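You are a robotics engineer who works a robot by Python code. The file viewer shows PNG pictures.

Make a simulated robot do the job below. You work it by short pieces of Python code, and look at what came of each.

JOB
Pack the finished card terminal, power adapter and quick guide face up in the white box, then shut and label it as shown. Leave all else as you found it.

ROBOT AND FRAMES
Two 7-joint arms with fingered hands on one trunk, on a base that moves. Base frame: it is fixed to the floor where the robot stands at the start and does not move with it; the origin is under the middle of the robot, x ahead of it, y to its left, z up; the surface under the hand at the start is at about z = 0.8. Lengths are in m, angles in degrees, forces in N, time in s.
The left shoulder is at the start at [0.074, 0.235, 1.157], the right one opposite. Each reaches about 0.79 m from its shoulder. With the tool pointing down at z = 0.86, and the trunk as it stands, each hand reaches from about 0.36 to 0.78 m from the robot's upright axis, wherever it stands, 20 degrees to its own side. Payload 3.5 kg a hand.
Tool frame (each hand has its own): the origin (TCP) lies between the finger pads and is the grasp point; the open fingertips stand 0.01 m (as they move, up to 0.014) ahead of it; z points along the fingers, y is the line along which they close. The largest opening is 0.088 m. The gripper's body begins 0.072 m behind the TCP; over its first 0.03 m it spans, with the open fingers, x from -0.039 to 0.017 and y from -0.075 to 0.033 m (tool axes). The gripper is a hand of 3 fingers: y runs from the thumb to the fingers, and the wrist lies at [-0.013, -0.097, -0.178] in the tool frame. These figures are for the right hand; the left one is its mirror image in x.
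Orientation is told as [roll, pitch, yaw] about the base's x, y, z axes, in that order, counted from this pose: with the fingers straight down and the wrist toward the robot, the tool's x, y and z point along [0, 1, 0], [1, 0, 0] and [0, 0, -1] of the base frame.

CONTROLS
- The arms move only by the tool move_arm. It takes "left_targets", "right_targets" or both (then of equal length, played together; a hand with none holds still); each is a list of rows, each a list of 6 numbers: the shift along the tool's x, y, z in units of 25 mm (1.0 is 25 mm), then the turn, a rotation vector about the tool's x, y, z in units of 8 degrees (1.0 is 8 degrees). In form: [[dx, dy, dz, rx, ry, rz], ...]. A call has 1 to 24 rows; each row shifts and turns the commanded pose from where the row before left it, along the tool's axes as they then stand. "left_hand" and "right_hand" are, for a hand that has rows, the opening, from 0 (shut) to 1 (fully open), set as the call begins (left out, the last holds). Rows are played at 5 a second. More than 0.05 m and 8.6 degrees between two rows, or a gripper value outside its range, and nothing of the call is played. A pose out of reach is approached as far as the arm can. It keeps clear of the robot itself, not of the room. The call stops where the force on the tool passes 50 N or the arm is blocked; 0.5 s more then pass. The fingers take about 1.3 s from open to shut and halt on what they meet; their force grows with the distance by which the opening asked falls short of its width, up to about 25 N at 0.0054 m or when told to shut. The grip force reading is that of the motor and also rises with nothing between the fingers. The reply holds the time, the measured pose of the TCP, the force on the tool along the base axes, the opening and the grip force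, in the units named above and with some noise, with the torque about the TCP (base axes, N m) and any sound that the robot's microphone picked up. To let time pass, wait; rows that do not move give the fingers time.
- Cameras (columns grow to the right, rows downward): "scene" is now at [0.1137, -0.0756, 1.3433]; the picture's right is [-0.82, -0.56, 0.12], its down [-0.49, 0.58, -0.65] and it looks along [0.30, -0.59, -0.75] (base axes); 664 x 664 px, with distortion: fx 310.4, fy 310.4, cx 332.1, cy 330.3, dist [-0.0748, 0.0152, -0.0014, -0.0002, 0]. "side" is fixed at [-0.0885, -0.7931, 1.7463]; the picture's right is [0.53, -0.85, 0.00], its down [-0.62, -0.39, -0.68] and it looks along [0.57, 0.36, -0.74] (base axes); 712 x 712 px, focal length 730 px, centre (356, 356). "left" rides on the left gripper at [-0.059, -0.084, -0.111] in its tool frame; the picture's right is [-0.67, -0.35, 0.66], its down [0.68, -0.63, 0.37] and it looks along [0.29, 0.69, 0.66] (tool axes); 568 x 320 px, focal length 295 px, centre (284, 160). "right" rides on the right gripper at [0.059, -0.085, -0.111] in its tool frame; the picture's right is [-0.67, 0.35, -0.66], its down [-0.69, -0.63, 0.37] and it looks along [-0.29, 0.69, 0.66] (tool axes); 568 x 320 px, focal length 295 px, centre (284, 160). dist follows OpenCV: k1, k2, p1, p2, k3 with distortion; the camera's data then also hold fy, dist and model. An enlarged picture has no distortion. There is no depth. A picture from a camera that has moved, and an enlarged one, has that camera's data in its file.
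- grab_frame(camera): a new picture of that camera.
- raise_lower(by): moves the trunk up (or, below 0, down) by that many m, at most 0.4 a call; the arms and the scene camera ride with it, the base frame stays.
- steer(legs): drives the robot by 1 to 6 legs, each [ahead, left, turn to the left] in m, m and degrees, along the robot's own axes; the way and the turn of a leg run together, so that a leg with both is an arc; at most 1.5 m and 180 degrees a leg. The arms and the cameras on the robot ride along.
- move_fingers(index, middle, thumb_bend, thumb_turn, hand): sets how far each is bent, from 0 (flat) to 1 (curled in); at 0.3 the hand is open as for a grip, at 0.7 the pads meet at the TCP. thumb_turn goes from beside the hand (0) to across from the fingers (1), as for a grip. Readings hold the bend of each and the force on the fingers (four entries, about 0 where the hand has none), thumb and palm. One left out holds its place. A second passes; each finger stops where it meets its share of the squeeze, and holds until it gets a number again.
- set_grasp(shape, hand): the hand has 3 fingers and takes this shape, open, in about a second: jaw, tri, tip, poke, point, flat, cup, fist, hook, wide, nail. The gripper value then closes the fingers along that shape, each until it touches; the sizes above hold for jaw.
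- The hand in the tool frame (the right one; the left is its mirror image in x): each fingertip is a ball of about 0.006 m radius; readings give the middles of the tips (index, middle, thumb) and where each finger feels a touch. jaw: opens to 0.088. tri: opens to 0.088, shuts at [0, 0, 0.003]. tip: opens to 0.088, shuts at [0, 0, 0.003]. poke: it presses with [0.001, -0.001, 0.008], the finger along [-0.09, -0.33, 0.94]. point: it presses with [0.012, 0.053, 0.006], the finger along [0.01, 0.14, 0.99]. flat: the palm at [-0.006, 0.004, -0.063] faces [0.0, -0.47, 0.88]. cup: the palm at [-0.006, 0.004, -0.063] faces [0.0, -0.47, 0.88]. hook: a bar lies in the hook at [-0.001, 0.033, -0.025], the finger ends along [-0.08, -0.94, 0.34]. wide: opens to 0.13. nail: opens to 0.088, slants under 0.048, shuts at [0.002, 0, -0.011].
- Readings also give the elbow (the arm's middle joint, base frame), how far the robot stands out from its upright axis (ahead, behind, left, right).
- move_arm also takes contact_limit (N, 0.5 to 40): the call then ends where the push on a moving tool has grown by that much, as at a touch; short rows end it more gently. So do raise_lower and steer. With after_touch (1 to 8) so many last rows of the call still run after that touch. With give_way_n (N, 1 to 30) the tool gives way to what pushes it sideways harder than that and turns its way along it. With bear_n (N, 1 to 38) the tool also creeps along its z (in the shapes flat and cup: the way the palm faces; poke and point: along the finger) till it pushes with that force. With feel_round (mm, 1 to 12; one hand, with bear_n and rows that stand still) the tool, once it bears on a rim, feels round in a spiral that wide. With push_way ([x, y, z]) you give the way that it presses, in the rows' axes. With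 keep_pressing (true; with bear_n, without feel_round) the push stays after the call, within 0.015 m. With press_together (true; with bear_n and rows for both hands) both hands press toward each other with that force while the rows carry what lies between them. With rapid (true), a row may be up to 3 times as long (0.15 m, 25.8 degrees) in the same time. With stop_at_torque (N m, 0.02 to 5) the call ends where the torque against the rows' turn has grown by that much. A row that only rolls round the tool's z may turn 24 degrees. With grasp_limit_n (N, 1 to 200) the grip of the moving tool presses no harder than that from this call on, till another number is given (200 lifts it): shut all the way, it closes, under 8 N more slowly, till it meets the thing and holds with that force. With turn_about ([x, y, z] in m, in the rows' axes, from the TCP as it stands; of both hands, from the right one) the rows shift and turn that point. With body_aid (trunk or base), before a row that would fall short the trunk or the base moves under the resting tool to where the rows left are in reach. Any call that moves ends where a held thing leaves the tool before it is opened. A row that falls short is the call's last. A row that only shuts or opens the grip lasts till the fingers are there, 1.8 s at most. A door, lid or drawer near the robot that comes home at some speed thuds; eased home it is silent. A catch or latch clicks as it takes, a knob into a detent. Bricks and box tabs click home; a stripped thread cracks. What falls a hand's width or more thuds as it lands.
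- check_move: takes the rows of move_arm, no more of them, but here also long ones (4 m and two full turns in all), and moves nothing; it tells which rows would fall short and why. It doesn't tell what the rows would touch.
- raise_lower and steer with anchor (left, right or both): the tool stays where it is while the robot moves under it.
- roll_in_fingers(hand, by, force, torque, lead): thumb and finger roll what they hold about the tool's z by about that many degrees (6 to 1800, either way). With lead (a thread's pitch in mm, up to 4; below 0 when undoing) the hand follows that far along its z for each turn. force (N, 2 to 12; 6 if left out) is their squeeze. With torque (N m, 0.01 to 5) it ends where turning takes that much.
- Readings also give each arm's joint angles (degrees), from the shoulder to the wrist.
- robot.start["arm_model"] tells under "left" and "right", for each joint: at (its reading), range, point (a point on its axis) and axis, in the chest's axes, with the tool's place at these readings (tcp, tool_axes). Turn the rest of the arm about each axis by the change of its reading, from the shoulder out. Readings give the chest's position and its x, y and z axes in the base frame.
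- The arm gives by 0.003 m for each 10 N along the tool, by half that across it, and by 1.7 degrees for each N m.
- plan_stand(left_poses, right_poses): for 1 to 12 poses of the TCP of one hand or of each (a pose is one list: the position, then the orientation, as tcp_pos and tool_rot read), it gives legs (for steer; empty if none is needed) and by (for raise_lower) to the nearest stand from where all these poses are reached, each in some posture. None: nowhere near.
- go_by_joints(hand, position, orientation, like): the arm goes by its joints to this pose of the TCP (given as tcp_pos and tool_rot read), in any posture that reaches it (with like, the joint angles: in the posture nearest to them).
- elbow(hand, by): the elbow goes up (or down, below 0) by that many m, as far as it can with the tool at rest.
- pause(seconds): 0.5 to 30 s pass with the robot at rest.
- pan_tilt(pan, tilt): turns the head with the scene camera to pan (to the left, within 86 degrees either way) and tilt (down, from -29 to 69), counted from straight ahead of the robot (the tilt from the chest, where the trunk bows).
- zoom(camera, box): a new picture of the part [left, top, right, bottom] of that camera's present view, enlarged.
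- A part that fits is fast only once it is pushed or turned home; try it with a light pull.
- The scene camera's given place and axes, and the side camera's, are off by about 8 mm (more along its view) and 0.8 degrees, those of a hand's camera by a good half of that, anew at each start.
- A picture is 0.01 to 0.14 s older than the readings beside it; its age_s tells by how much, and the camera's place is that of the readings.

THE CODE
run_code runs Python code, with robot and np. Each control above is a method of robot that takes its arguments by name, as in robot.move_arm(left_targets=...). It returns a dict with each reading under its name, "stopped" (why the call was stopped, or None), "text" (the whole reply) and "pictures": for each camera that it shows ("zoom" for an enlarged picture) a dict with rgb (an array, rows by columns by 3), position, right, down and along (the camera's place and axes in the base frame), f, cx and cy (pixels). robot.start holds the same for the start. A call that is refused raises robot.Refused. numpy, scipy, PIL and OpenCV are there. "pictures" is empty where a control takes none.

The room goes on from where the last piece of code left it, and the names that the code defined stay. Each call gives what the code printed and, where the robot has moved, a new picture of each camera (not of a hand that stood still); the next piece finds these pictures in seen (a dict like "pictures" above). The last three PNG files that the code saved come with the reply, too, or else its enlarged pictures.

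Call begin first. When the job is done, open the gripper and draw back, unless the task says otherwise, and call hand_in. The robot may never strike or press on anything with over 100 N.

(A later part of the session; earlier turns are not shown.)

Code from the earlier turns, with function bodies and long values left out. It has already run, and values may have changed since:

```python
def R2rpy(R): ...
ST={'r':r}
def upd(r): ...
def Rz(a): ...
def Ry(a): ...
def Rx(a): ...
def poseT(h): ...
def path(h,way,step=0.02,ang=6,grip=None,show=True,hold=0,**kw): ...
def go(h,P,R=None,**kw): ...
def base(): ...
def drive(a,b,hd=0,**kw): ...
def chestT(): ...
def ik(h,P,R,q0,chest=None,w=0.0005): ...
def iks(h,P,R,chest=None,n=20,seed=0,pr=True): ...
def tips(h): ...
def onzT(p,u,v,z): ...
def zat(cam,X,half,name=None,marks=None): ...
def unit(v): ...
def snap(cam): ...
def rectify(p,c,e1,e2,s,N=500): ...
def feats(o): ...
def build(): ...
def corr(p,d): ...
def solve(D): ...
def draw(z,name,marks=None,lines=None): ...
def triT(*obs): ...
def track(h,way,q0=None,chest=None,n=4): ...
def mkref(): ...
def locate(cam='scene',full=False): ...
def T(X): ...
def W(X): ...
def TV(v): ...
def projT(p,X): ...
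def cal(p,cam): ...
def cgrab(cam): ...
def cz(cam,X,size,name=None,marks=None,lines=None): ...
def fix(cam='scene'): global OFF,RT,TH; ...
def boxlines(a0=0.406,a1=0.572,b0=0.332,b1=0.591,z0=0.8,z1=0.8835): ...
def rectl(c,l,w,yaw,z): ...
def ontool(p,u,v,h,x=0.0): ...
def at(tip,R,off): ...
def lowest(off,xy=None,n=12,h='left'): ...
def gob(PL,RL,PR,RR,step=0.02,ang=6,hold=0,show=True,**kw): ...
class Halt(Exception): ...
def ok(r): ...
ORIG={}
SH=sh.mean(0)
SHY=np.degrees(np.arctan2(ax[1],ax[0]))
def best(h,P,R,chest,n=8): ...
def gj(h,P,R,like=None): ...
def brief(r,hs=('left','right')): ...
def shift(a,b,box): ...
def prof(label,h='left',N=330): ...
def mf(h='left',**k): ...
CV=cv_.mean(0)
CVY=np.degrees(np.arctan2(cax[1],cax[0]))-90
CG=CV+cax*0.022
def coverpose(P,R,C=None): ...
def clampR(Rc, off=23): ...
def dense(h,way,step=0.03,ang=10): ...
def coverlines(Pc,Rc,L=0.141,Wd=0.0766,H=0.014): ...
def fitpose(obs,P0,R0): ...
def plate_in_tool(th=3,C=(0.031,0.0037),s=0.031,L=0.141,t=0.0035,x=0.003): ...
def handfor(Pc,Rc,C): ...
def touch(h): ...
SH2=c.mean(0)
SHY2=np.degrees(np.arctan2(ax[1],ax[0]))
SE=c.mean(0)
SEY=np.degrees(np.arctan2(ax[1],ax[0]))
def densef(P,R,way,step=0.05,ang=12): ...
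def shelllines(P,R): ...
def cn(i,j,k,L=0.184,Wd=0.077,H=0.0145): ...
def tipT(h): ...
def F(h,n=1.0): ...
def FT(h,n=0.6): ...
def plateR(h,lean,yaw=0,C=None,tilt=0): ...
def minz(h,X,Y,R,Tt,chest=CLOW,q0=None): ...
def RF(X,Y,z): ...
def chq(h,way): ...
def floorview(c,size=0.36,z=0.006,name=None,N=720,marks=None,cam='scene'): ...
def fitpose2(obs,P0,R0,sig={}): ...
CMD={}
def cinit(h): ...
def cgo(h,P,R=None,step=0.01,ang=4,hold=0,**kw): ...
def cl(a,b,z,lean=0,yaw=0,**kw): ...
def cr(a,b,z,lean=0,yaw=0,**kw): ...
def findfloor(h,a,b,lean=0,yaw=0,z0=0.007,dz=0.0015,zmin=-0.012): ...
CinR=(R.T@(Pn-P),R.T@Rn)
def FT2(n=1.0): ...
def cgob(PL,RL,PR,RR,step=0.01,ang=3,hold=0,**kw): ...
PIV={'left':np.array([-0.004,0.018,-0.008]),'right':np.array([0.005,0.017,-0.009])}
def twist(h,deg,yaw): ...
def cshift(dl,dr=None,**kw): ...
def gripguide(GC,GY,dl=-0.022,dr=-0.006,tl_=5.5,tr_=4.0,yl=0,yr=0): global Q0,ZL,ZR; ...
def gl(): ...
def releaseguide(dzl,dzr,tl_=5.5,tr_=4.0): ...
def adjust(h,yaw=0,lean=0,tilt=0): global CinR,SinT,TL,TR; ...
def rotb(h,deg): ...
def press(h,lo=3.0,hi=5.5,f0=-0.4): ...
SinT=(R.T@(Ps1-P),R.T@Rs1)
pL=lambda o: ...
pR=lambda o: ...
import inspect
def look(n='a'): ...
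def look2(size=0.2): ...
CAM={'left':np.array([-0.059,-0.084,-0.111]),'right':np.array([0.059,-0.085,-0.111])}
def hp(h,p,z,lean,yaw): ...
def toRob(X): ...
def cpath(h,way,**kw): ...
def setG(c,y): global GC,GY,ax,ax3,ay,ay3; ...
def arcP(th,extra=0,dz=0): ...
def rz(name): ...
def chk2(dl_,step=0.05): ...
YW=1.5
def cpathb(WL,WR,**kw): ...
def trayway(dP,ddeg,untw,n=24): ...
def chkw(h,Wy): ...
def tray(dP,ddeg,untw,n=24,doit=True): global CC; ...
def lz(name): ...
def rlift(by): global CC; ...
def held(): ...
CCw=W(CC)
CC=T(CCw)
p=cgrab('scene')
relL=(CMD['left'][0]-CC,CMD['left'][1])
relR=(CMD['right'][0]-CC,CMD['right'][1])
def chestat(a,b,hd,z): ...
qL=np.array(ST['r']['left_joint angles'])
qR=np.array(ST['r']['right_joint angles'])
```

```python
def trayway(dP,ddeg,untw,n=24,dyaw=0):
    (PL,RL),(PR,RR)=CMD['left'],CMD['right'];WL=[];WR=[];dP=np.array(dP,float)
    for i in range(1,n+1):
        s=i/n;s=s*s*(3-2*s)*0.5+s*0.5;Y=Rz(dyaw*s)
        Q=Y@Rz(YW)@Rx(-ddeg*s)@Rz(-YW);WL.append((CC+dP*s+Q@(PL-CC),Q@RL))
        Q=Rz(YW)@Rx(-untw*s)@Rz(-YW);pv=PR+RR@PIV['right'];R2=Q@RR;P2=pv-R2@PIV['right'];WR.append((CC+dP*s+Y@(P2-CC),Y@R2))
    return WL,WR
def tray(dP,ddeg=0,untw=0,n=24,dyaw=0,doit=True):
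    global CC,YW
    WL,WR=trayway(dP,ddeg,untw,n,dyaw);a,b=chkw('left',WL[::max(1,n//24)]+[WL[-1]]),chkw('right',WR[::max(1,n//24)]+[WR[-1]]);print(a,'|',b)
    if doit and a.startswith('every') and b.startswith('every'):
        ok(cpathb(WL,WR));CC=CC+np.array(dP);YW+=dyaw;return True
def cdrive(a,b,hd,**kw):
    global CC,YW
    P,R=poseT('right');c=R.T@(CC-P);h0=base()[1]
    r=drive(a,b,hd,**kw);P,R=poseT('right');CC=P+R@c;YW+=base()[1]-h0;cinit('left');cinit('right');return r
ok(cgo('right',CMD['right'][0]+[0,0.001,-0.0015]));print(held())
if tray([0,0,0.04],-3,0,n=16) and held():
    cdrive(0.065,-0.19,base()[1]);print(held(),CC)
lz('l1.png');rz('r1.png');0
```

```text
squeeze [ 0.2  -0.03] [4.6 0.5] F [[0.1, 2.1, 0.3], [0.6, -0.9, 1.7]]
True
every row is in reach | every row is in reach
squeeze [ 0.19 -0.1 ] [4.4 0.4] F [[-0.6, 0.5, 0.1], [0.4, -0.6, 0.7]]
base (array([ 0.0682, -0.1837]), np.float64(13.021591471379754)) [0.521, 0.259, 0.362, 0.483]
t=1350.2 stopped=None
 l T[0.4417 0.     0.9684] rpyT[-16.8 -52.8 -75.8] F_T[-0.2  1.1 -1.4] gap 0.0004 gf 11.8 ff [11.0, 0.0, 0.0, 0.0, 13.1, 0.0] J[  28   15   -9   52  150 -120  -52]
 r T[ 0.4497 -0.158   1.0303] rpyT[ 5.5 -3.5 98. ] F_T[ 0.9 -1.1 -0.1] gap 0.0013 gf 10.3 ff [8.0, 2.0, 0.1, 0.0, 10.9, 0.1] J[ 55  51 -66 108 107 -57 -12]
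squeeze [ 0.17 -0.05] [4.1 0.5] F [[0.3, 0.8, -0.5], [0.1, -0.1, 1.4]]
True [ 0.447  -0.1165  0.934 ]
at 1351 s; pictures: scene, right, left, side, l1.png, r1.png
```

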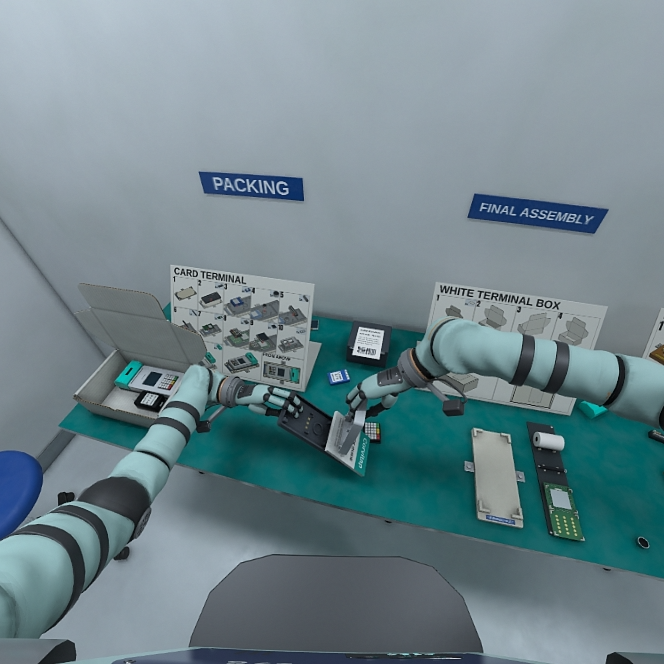

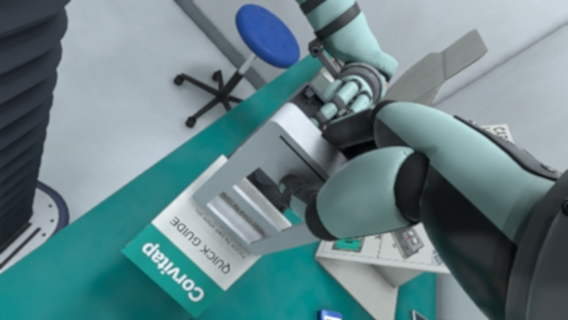

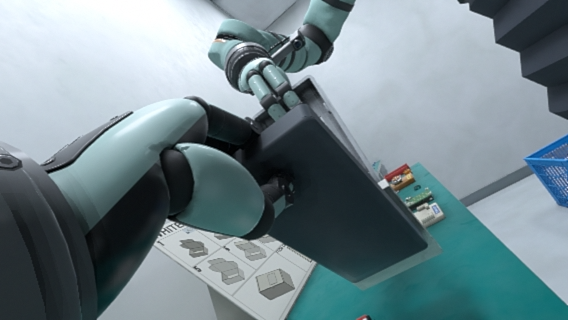

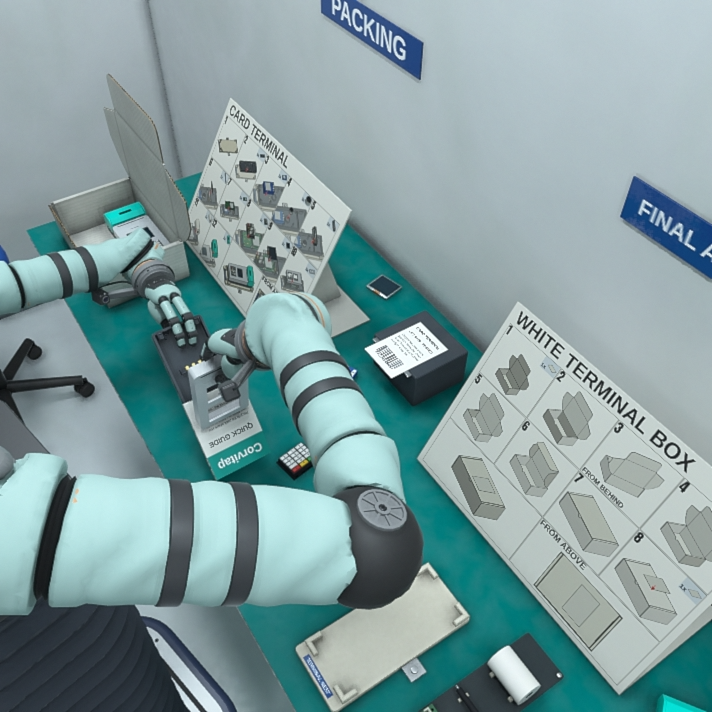

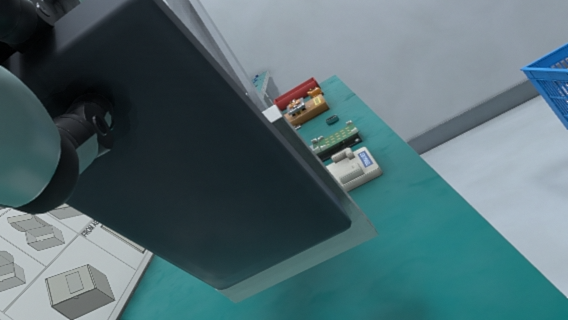

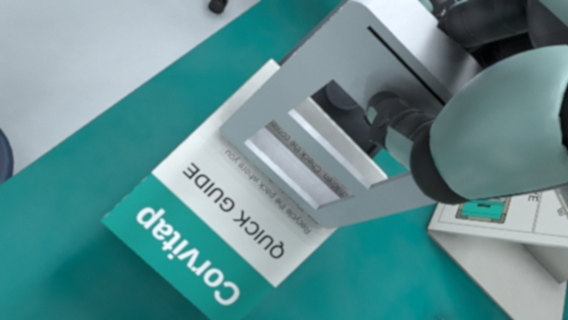

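```python
tray([0.016,0.06,0.08],-3,0,dyaw=7);print(held());brief(ST['r'])
cz('scene',CC+[0,0.04,0.01],0.3,'s.png');lz('l1.png');rz('r1.png');print(ST['r']['left_touch'],ST['r']['left_bend'])
```

```text
every row is in reach | every row is in reach
squeeze [ 0.18 -0.1 ] [4.  0.8] F [[-0.5, 1.4, -0.0], [0.3, -0.0, 0.5]]
True
t=1356.8 stopped=None
 l T[0.4408 0.0578 1.0549] rpyT[-15.4 -50.2 -69.7] F_T[-0.5  1.4 -1.4] gap 0.0004 gf 11.7 ff [10.9, 0.1, 0.0, 0.1, 12.9, 0.0] J[  23   25   -5   75  150 -110  -39]
 r T[ 0.4682 -0.0971  1.1112] rpyT[  5.3  -3.4 104.8] F_T[-0.  -0.4  0.2] gap 0.0013 gf 11.0 ff [8.2, 2.0, 0.0, 0.1, 11.2, 0.0] J[ 68  43 -64  98 121 -68 -12]
[[-0.0069, 0.0322, -0.025], None, [-0.002, 0.0163, -0.0072]] [0.54, 0.5, 0.8, 1.0]
at 1357 s; pictures: scene, right, left, side, s.png, l1.png, r1.png
```

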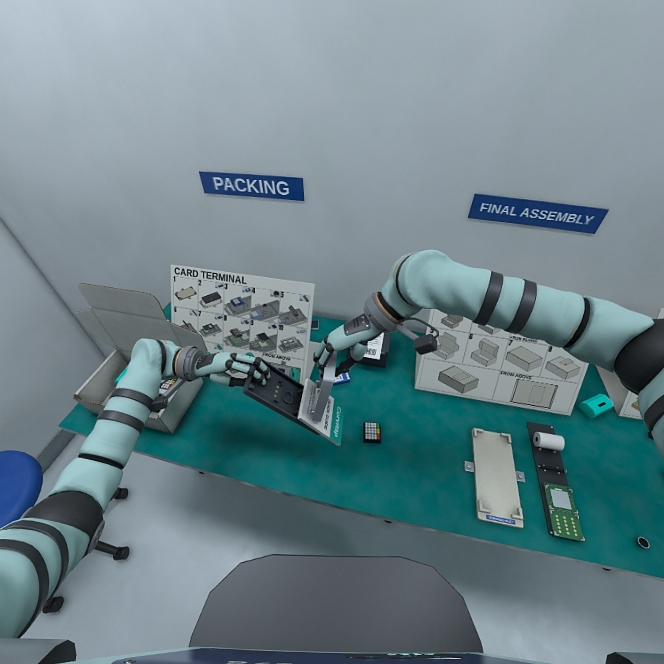

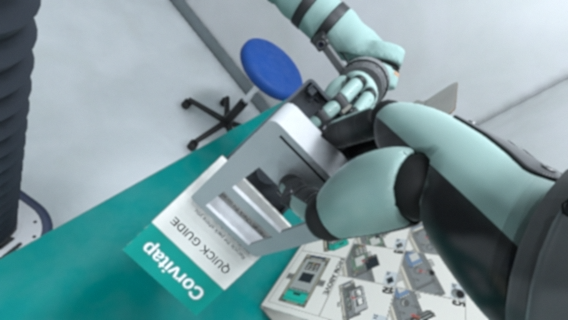

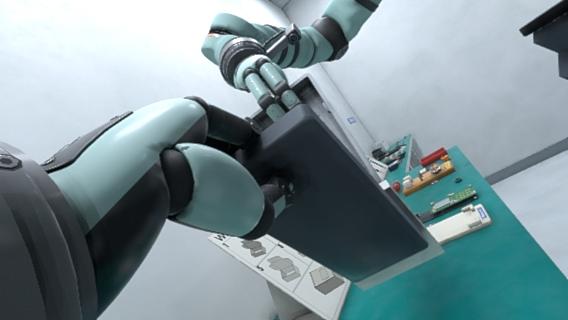

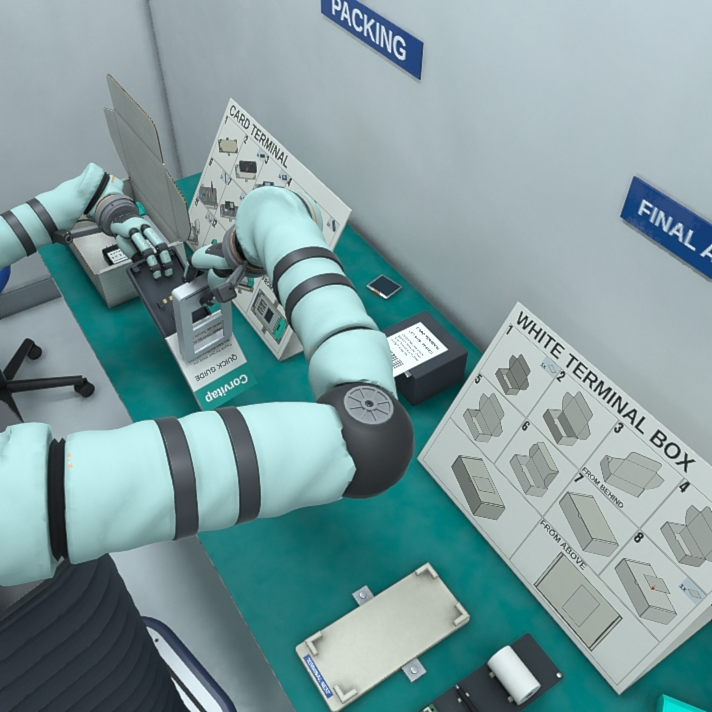

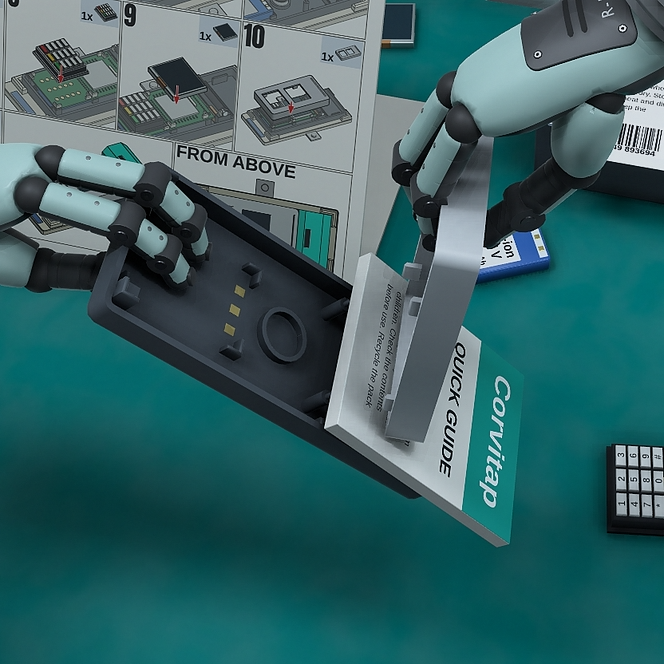

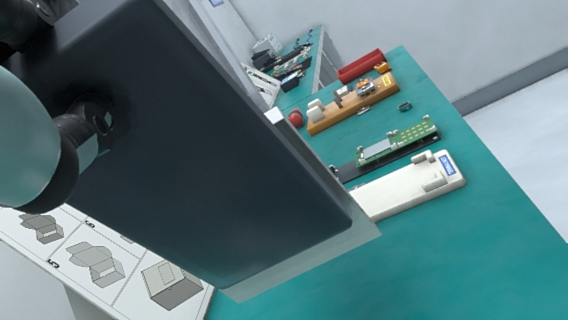

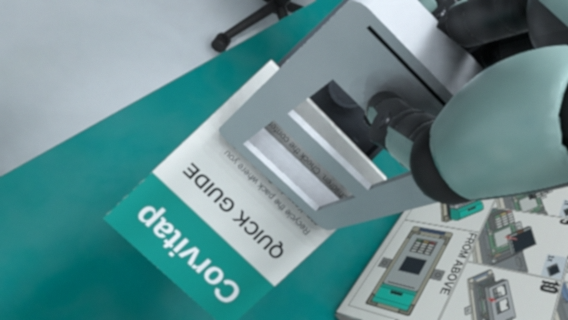

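```python
ok(cgo('right',CMD['right'][0]+[0,0.0015,-0.001]))
tray([0.016,0.06,0.08],0,0,dyaw=6);print(held())
if held():
    rlift(-0.11);print(held(),CC,YW,chestT()[0])
lz('l1.png');rz('r1.png');0
```

```text
every row is in reach | every row is in reach
squeeze [ 0.14 -0.07] [3.8 0.6] F [[-0.5, 1.0, -1.0], [1.5, -0.3, 0.4]]
True
squeeze [ 0.15 -0.07] [3.7 0.6] F [[-0.0, 1.7, 0.4], [0.6, -0.8, 0.4]]
t=1371.9 stopped=None
 l T[0.4463 0.1153 1.0253] rpyT[-15.7 -50.  -63.8] F_T[-0.2  0.  -1.8] gap 0.0000 gf 9.5 ff [8.6, 0.0, 0.0, 0.0, 9.4, 0.0] J[ 24  40  -3  87 157 -99 -34]
 r T[ 0.4885 -0.0374  1.0814] rpyT[  5.2  -3.4 110.8] F_T[-0.7  0.2  0. ] gap 0.0015 gf 10.2 ff [7.2, 2.4, 0.0, 0.0, 10.0, 0.1] J[ 79  32 -54  86 129 -86  -6]
  >> heard: thud
[-0.291, 0.163]
{'left': array([ 0.0003,  0.0004, -0.1089]), 'right': array([-0.0001, -0.0008, -0.1089])} [array([-0.1,  0.1,  0. ]), array([ 0. , -0.4,  0.1])]
squeeze [-0.03 -0.01] [ 0.6 -0.5] F [[0.3, 1.5, 0.8], [1.0, 0.5, 0.5]]
False [0.479  0.0027 0.9851] 14.700000000000001 [ 0.0618 -0.1805  1.2177]
at 1372 s; pictures: scene, right, left, side, l1.png, r1.png
```

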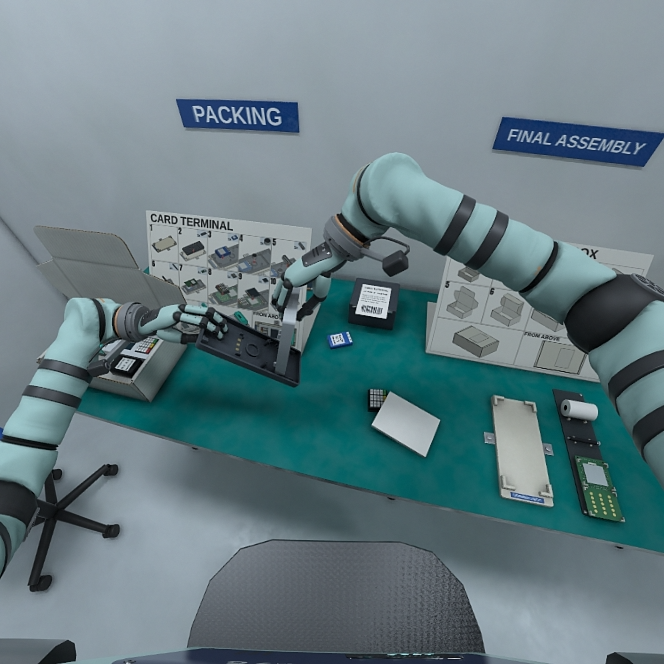

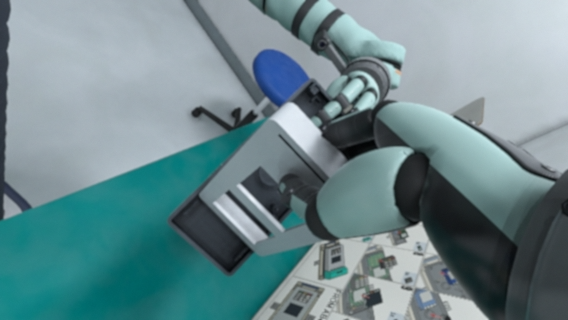

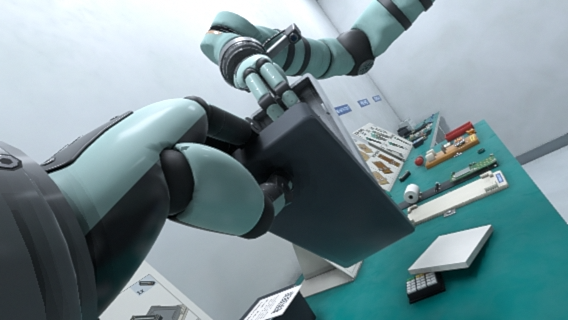

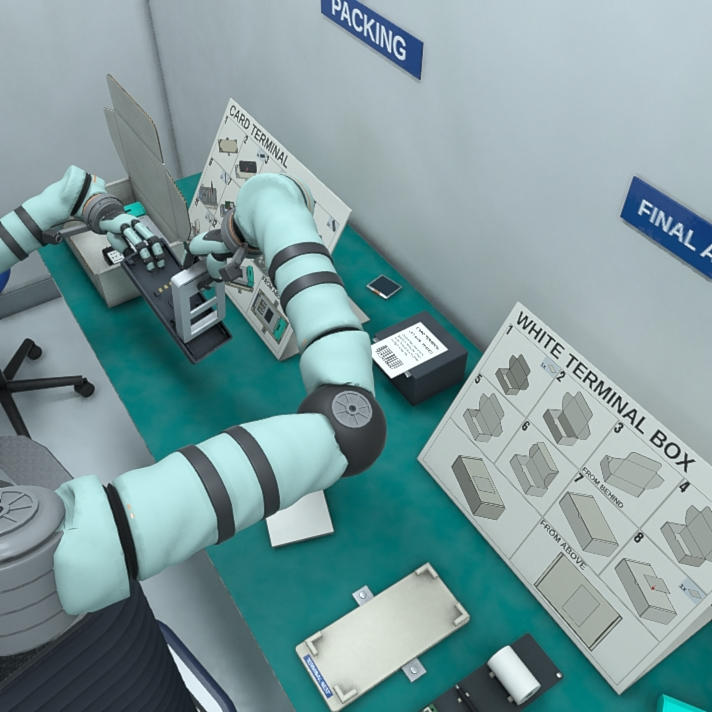

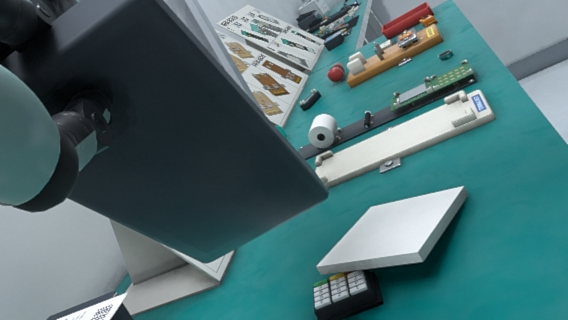

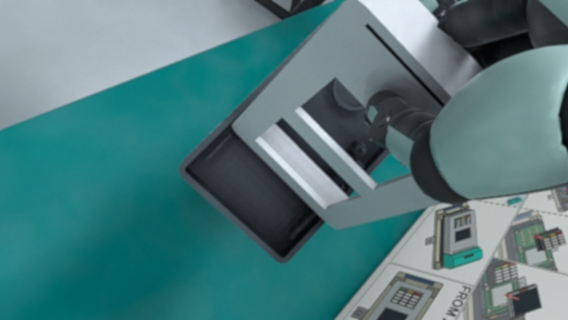

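```python
ok(cgo('right',CMD['right'][0]+[0,-0.02,0.03]))
fix();cinit('left');cinit('right')
z1=cz('scene',[0.5,-0.2,0.81],0.24,'s.png');z2=cz('left',[0.5,-0.2,0.81],0.16,'l.png');z3=cz('side',[0.5,-0.2,0.81],0.24,'sd.png')
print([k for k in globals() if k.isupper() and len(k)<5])
```

```text
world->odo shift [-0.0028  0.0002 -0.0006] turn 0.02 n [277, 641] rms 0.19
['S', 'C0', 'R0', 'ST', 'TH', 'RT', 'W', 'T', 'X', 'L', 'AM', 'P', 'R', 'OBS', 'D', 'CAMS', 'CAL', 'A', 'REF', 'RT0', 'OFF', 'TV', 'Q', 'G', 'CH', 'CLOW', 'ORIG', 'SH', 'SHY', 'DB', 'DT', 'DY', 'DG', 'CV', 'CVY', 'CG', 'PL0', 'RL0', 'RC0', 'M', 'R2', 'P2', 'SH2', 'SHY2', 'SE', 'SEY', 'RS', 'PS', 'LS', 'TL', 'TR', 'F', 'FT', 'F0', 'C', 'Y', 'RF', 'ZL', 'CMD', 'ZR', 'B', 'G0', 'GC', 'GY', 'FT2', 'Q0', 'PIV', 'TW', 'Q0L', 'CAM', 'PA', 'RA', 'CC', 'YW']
at 1374 s; pictures: scene, right, side, s.png, l.png, sd.png
```

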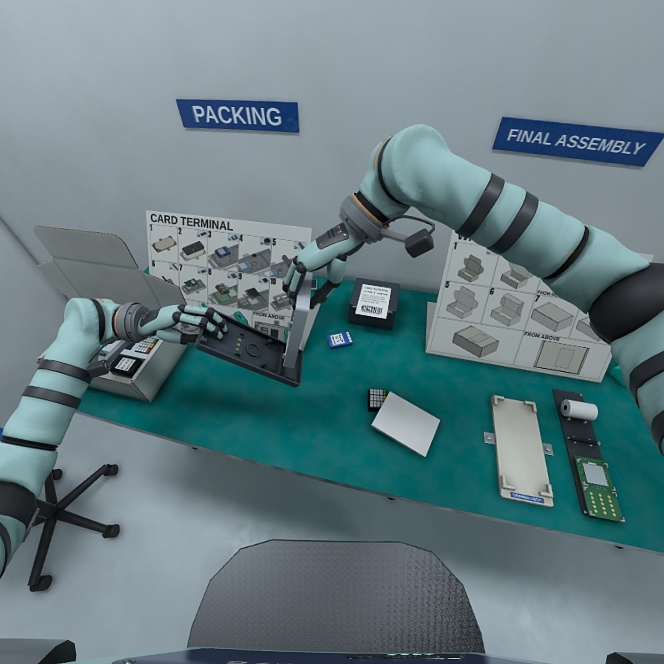

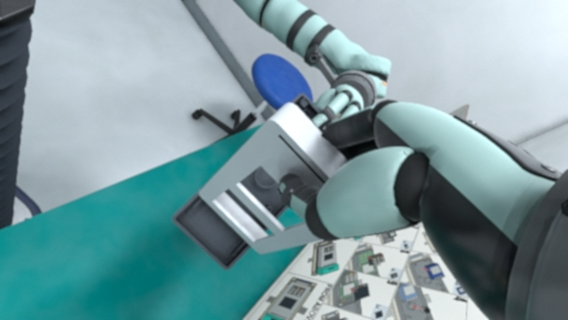

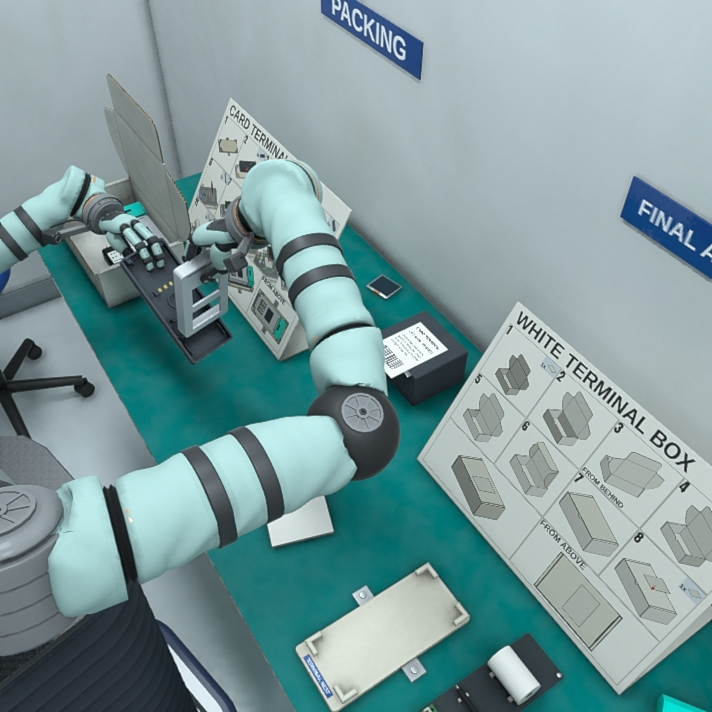

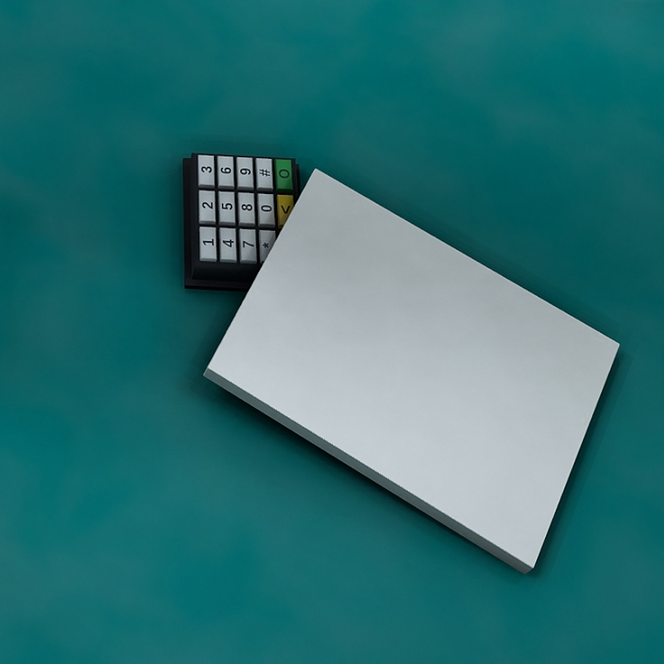

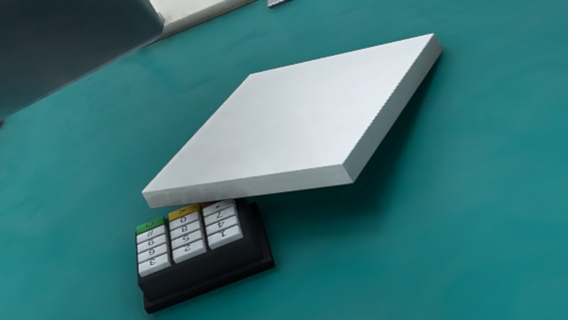

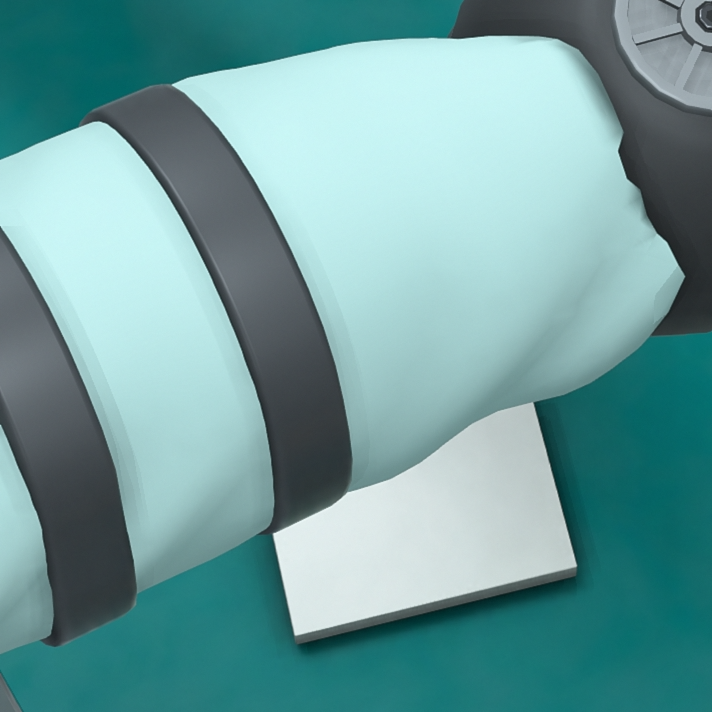

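```python
pts={'farL':((315,169),(141,192)),'nearL':((204,374),(343,165)),'nearR':((534,567),(433,34)),'farR':((619,344),(250,74))}
GP={}
for k,(a,b) in pts.items():
    try: GP[k]=triT([(z1,*a),(z2,*b)]);print(k,GP[k])
    except Exception as e: print(e);break
print('foot',onzT(z1,534,567,0.806),onzT(z1,619,344,0.806),onzT(z3,295,637,0.806),onzT(z3,576,568,0.806))
print('keypad base',onzT(z1,184,289,0.8),onzT(z1,183,158,0.804),onzT(z1,298,159,0.804))
print(ORIG if not isinstance(ORIG,dict) else list(ORIG.keys()),SH,SHY,SH2,SHY2,SE,SEY,CV,CVY,CG)
```

```text
not enough values to unpack (expected 3, got 2)
foot [ 0.4351 -0.2751  0.806 ] [ 0.5209 -0.3012  0.806 ] [ 0.4351 -0.2756  0.806 ] [ 0.5213 -0.3021  0.806 ]
keypad base [ 0.5084 -0.1482  0.8   ] [ 0.56   -0.1389  0.804 ] [ 0.5701 -0.1817  0.804 ]
['shell', 'driver', 'all', 'driver2', 'cover', 'cover2'] [ 0.5718 -0.7902  0.814 ] 2.691285605941563 [ 0.5692 -0.7994  0.815 ] 0.6175824519550989 [ 0.3895 -0.2964  0.8145] -0.09463440361711588 [0.5028 0.1756 0.8186] -14.106214940988238 [0.5082 0.197  0.8186]
at 1374 s; pictures: none, as the robot has not moved
```

```python
for k,(a,b) in pts.items():
    try: GP[k]=triT((z1,*a),(z2,*b))
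    except Exception: GP[k]=triT((z1,a),(z2,b))
    print(k,GP[k])
```

```text
farL (array([ 0.5556, -0.1873,  0.8235]), [0.0004, 0.0004])
nearL (array([ 0.4687, -0.16  ,  0.8226]), [0.0015, 0.0015])
nearR (array([ 0.4355, -0.2752,  0.8062]), [0.0004, 0.0004])
farR (array([ 0.5206, -0.301 ,  0.8071]), [0.0003, 0.0003])
at 1374 s; pictures: none, as the robot has not moved
```

```python
drive(-0.187,-0.24,0);cinit('left');cinit('right')
RRh=plateR('right',0,0,CinR)
wayR=[(np.array([0.25,-0.42,1.03]),RRh)]
print(chq('right',wayR))
Rlev=handfor(np.array([0.3895,-0.04,0.8145]),np.eye(3),SinT)
print(SinT,R2rpy(Rlev[1]),Rlev[0])
print(R2rpy(coverpose(*poseT('left'),SinT)[1]),coverpose(*poseT('left'),SinT))
```

```text
base (array([-0.194 , -0.2405]), np.float64(-0.09696321653942164)) [0.536, 0.255, 0.491, 0.386]
t=1376.9 stopped=None
 l T[ 0.2406 -0.0338  1.0247] rpyT[-15.7 -50.  -76.6] F_T[ 0.2 -0.  -0.7] gap 0.0000 gf 8.9 ff [7.8, 0.3, 0.0, 0.0, 8.4, 0.0] J[ 24  40  -2  87 157 -99 -34]
 r T[ 0.2438 -0.2113  1.1085] rpyT[ 5.2 -3.4 98. ] F_T[ 0.4  0.1 -0.1] gap 0.0015 gf 9.7 ff [6.8, 2.8, 0.0, 0.0, 9.6, 0.0] J[ 81  36 -52  90 133 -88  -4]
every row is in reach
(array([0.0023, 0.023 , 0.057 ]), array([[ 0.1026, -0.9854,  0.136 ],
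       [ 0.0681, -0.1295, -0.9892],
       [ 0.9924,  0.1107,  0.0538]])) [111.5723  81.5897 -62.2713] [ 0.3311 -0.041   0.8338]
[ -35.4376   -0.2115 -178.474 ] (array([ 0.2411, -0.0926,  1.0066]), array([[ 0.0196, -0.9996, -0.0184],
       [-0.8145, -0.0266,  0.5795],
       [-0.5798,  0.0037, -0.8147]]))
at 1377 s; pictures: scene, right, left, side
```

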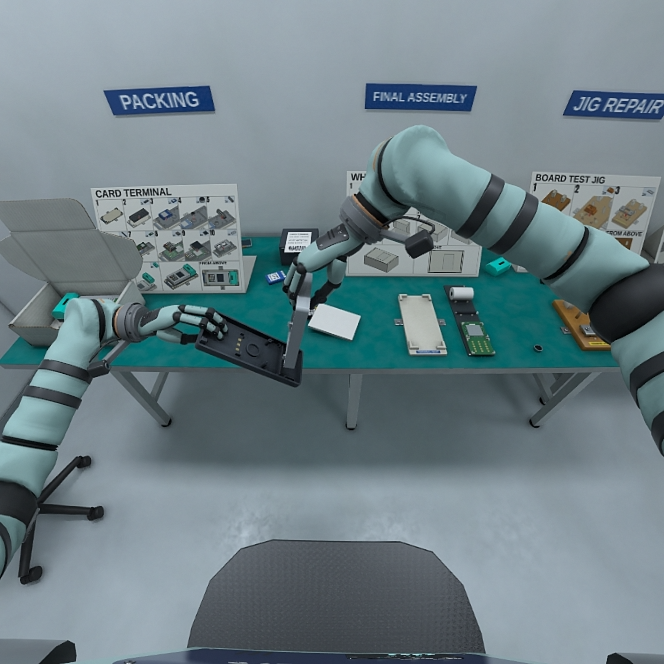

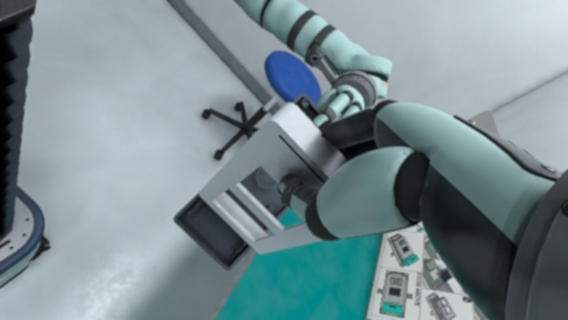

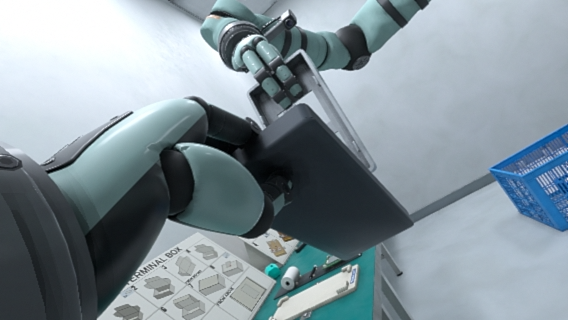

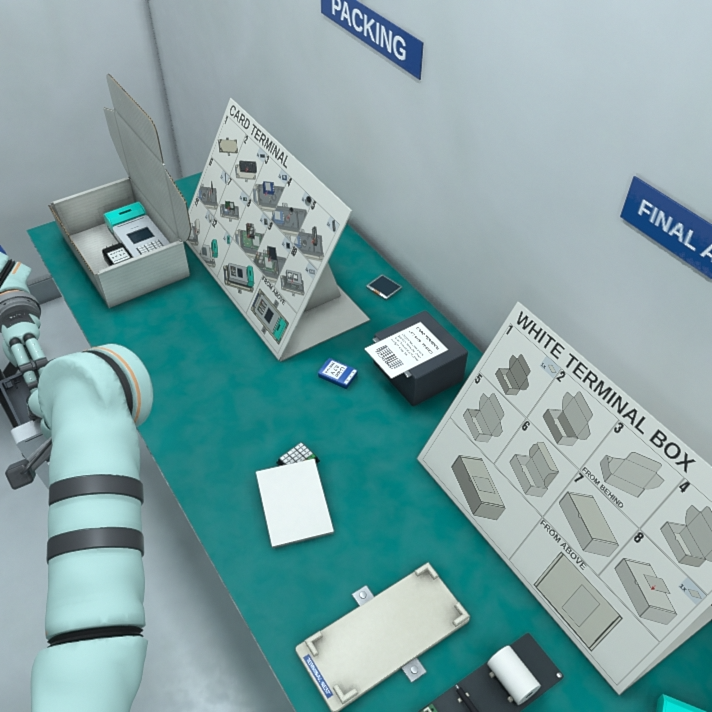

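```python
ok(go('right',np.array([0.27,-0.44,1.03]),RRh,step=0.02,ang=4))
def shellR(tilt,yaw,roll=0): return Rz(yaw)@Ry(tilt)@Rx(roll)@np.diag([1.,-1,-1])
wy=[handfor(np.array(c),shellR(t,y),SinT) for c,t,y in [((0.30,-0.09,1.0),42,-65),((0.39,-0.06,0.97),42,-30),((0.43,-0.04,0.93),35,0),((0.41,-0.04,0.87),12,0)]]
for P,R in wy: print(P,R2rpy(R))
track('left',dense('left',wy,0.05,15));print(chq('left',wy))
print(chq('left',wy+[handfor(np.array([0.3895,-0.04,0.8]),shellR(0,0),SinT)]))
```

```text
t=1380.5 stopped=None
 r T[ 0.2701 -0.4398  1.0325] rpyT[ 7.3  8.8 98.8] F_T[-0.5  0.9 -0.3] gap 0.0015 gf 9.7 ff [6.8, 2.9, 0.1, 0.0, 9.6, 0.1] J[  67   59  -52   90  142 -104  -20]
[ 0.2771 -0.0385  1.0247] [-13.5546 -43.5998 -54.7016]
[ 0.3417 -0.0309  0.9947] [-13.5546 -43.5998 -19.7016]
[ 0.3711 -0.039   0.9476] [-15.5163 -50.4716  11.7366]
[ 0.3489 -0.039   0.8632] [-30.8032 -72.4548  25.4334]
[ 0.259 -0.036  1.025] [ 21  38   1  94 142 -86 -33] err 0.000 margin 22 elbow [-0.0441  0.1808  0.9973]
[ 0.277 -0.039  1.025] [ 18  37   3 101 125 -74 -28] err 0.000 margin 39 elbow [-0.0571  0.177   0.9884]
[ 0.299 -0.036  1.015] [ 15  33   4 105 110 -64 -24] err 0.000 margin 39 elbow [-0.0696  0.1614  0.9725]
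[ 0.32  -0.033  1.005] [ 14  27   5 108  91 -56 -17] err 0.000 margin 36 elbow [-0.0775  0.1358  0.9553]
[ 0.342 -0.031  0.995] [ 13  18   6 109  71 -52  -9] err 0.000 margin 35 elbow [-0.0801  0.0953  0.9377]
[ 0.352 -0.034  0.979] [ 11   7   7 110  55 -46 -10] err 0.000 margin 30 elbow [-0.0932  0.0406  0.9222]
[ 0.361 -0.036  0.963] [ 10  -6  10 108  42 -38 -16] err 0.000 margin 17 elbow [-0.1017 -0.0251  0.9196]
[ 0.371 -0.039  0.948] [ 10 -16  13 104  29 -26 -22] err 0.000 margin 7 elbow [-0.105  -0.0774  0.9288]
[ 0.36  -0.039  0.905] [  5   3  -5  92  39  12 -33] err 0.000 margin 26 elbow [-0.1266  0.0144  0.9148]
[ 0.349 -0.039  0.863] [ 10  13 -20  73  26  48 -29] err 0.000 margin 36 elbow [-0.1024  0.057   0.9229]
every row is in reach
left hand would fall short: row 7 (row 7: the arm is stretched; short by 0.01 m and 1.0 degrees; the last pose is in reach with the trunk moved by -0.1 m; with body_aid the robot looks for a place from which the rows are in reach)
at 1381 s; pictures: scene, right, side
```

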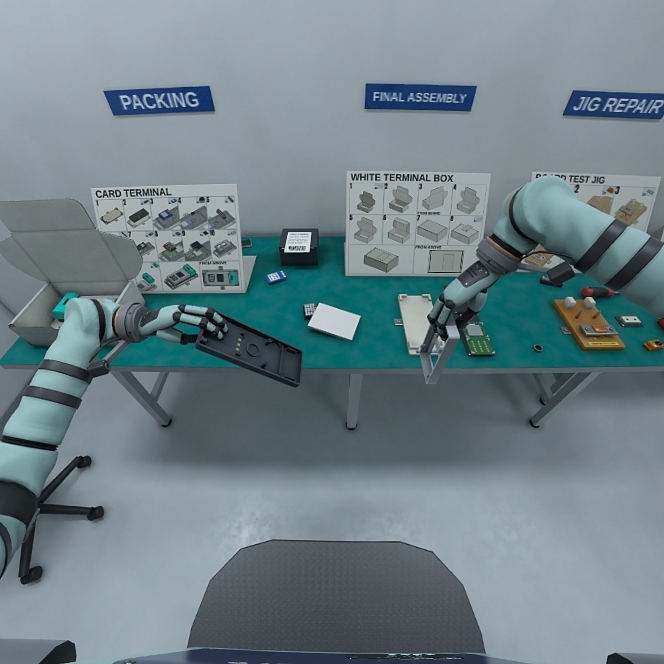

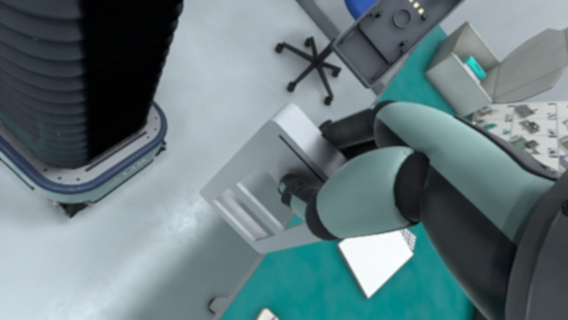

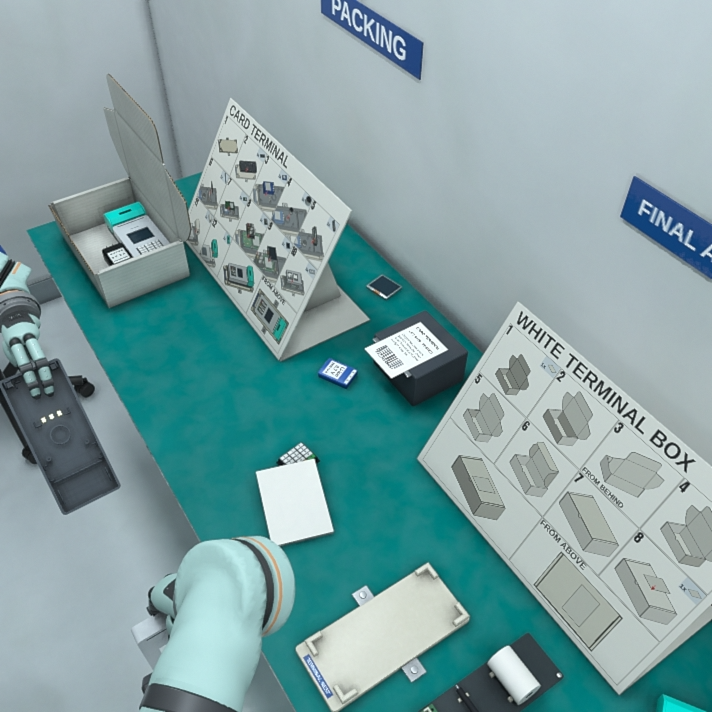

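```python
r=upd(robot.raise_lower(by=-0.055));brief(r)
ok(go('right',np.array([0.27,-0.44,1.03]),RRh,step=0.02,ang=4))
print(chq('left',wy+[handfor(np.array([0.3895,-0.04,0.8]),shellR(0,0),SinT)]))
ok(path('left',wy,step=0.015,ang=3))
fix();cinit('left');cinit('right')
PS,RS=coverpose(*poseT('left'),SinT)
z1=cz('scene',PS,0.26,'s.png',lines=shelllines(PS,RS));z3=cz('side',PS,0.26,'sd.png',lines=shelllines(PS,RS))
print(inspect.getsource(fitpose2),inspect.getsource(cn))
```

```text
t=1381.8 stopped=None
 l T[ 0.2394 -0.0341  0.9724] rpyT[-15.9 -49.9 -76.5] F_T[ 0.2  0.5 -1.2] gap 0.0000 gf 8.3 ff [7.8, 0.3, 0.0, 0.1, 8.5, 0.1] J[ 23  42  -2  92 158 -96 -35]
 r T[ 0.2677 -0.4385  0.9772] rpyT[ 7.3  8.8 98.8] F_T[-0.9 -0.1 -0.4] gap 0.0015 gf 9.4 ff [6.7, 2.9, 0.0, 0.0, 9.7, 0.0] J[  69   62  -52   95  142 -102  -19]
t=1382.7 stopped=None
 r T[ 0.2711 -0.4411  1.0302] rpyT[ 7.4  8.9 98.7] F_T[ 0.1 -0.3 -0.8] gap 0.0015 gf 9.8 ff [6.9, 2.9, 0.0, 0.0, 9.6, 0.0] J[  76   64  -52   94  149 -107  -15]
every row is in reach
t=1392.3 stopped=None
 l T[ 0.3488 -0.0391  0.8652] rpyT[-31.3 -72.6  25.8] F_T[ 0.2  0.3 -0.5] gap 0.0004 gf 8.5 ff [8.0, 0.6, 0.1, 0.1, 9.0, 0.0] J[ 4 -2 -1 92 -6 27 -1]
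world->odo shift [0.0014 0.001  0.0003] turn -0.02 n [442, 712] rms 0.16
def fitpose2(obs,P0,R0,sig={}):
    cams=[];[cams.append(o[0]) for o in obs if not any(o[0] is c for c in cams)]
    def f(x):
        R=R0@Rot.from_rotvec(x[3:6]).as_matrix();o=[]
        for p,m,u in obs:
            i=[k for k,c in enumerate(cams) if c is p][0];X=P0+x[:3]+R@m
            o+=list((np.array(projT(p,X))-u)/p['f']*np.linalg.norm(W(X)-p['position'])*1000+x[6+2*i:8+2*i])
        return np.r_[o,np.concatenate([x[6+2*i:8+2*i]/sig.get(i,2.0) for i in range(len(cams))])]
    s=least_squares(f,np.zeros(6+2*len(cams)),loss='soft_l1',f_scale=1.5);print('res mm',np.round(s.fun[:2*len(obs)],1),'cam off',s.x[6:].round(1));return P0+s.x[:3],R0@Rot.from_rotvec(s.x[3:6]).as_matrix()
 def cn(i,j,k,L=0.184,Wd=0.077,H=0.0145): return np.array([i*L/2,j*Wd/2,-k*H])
at 1392 s; pictures: scene, right, left, side, s.png, sd.png
```

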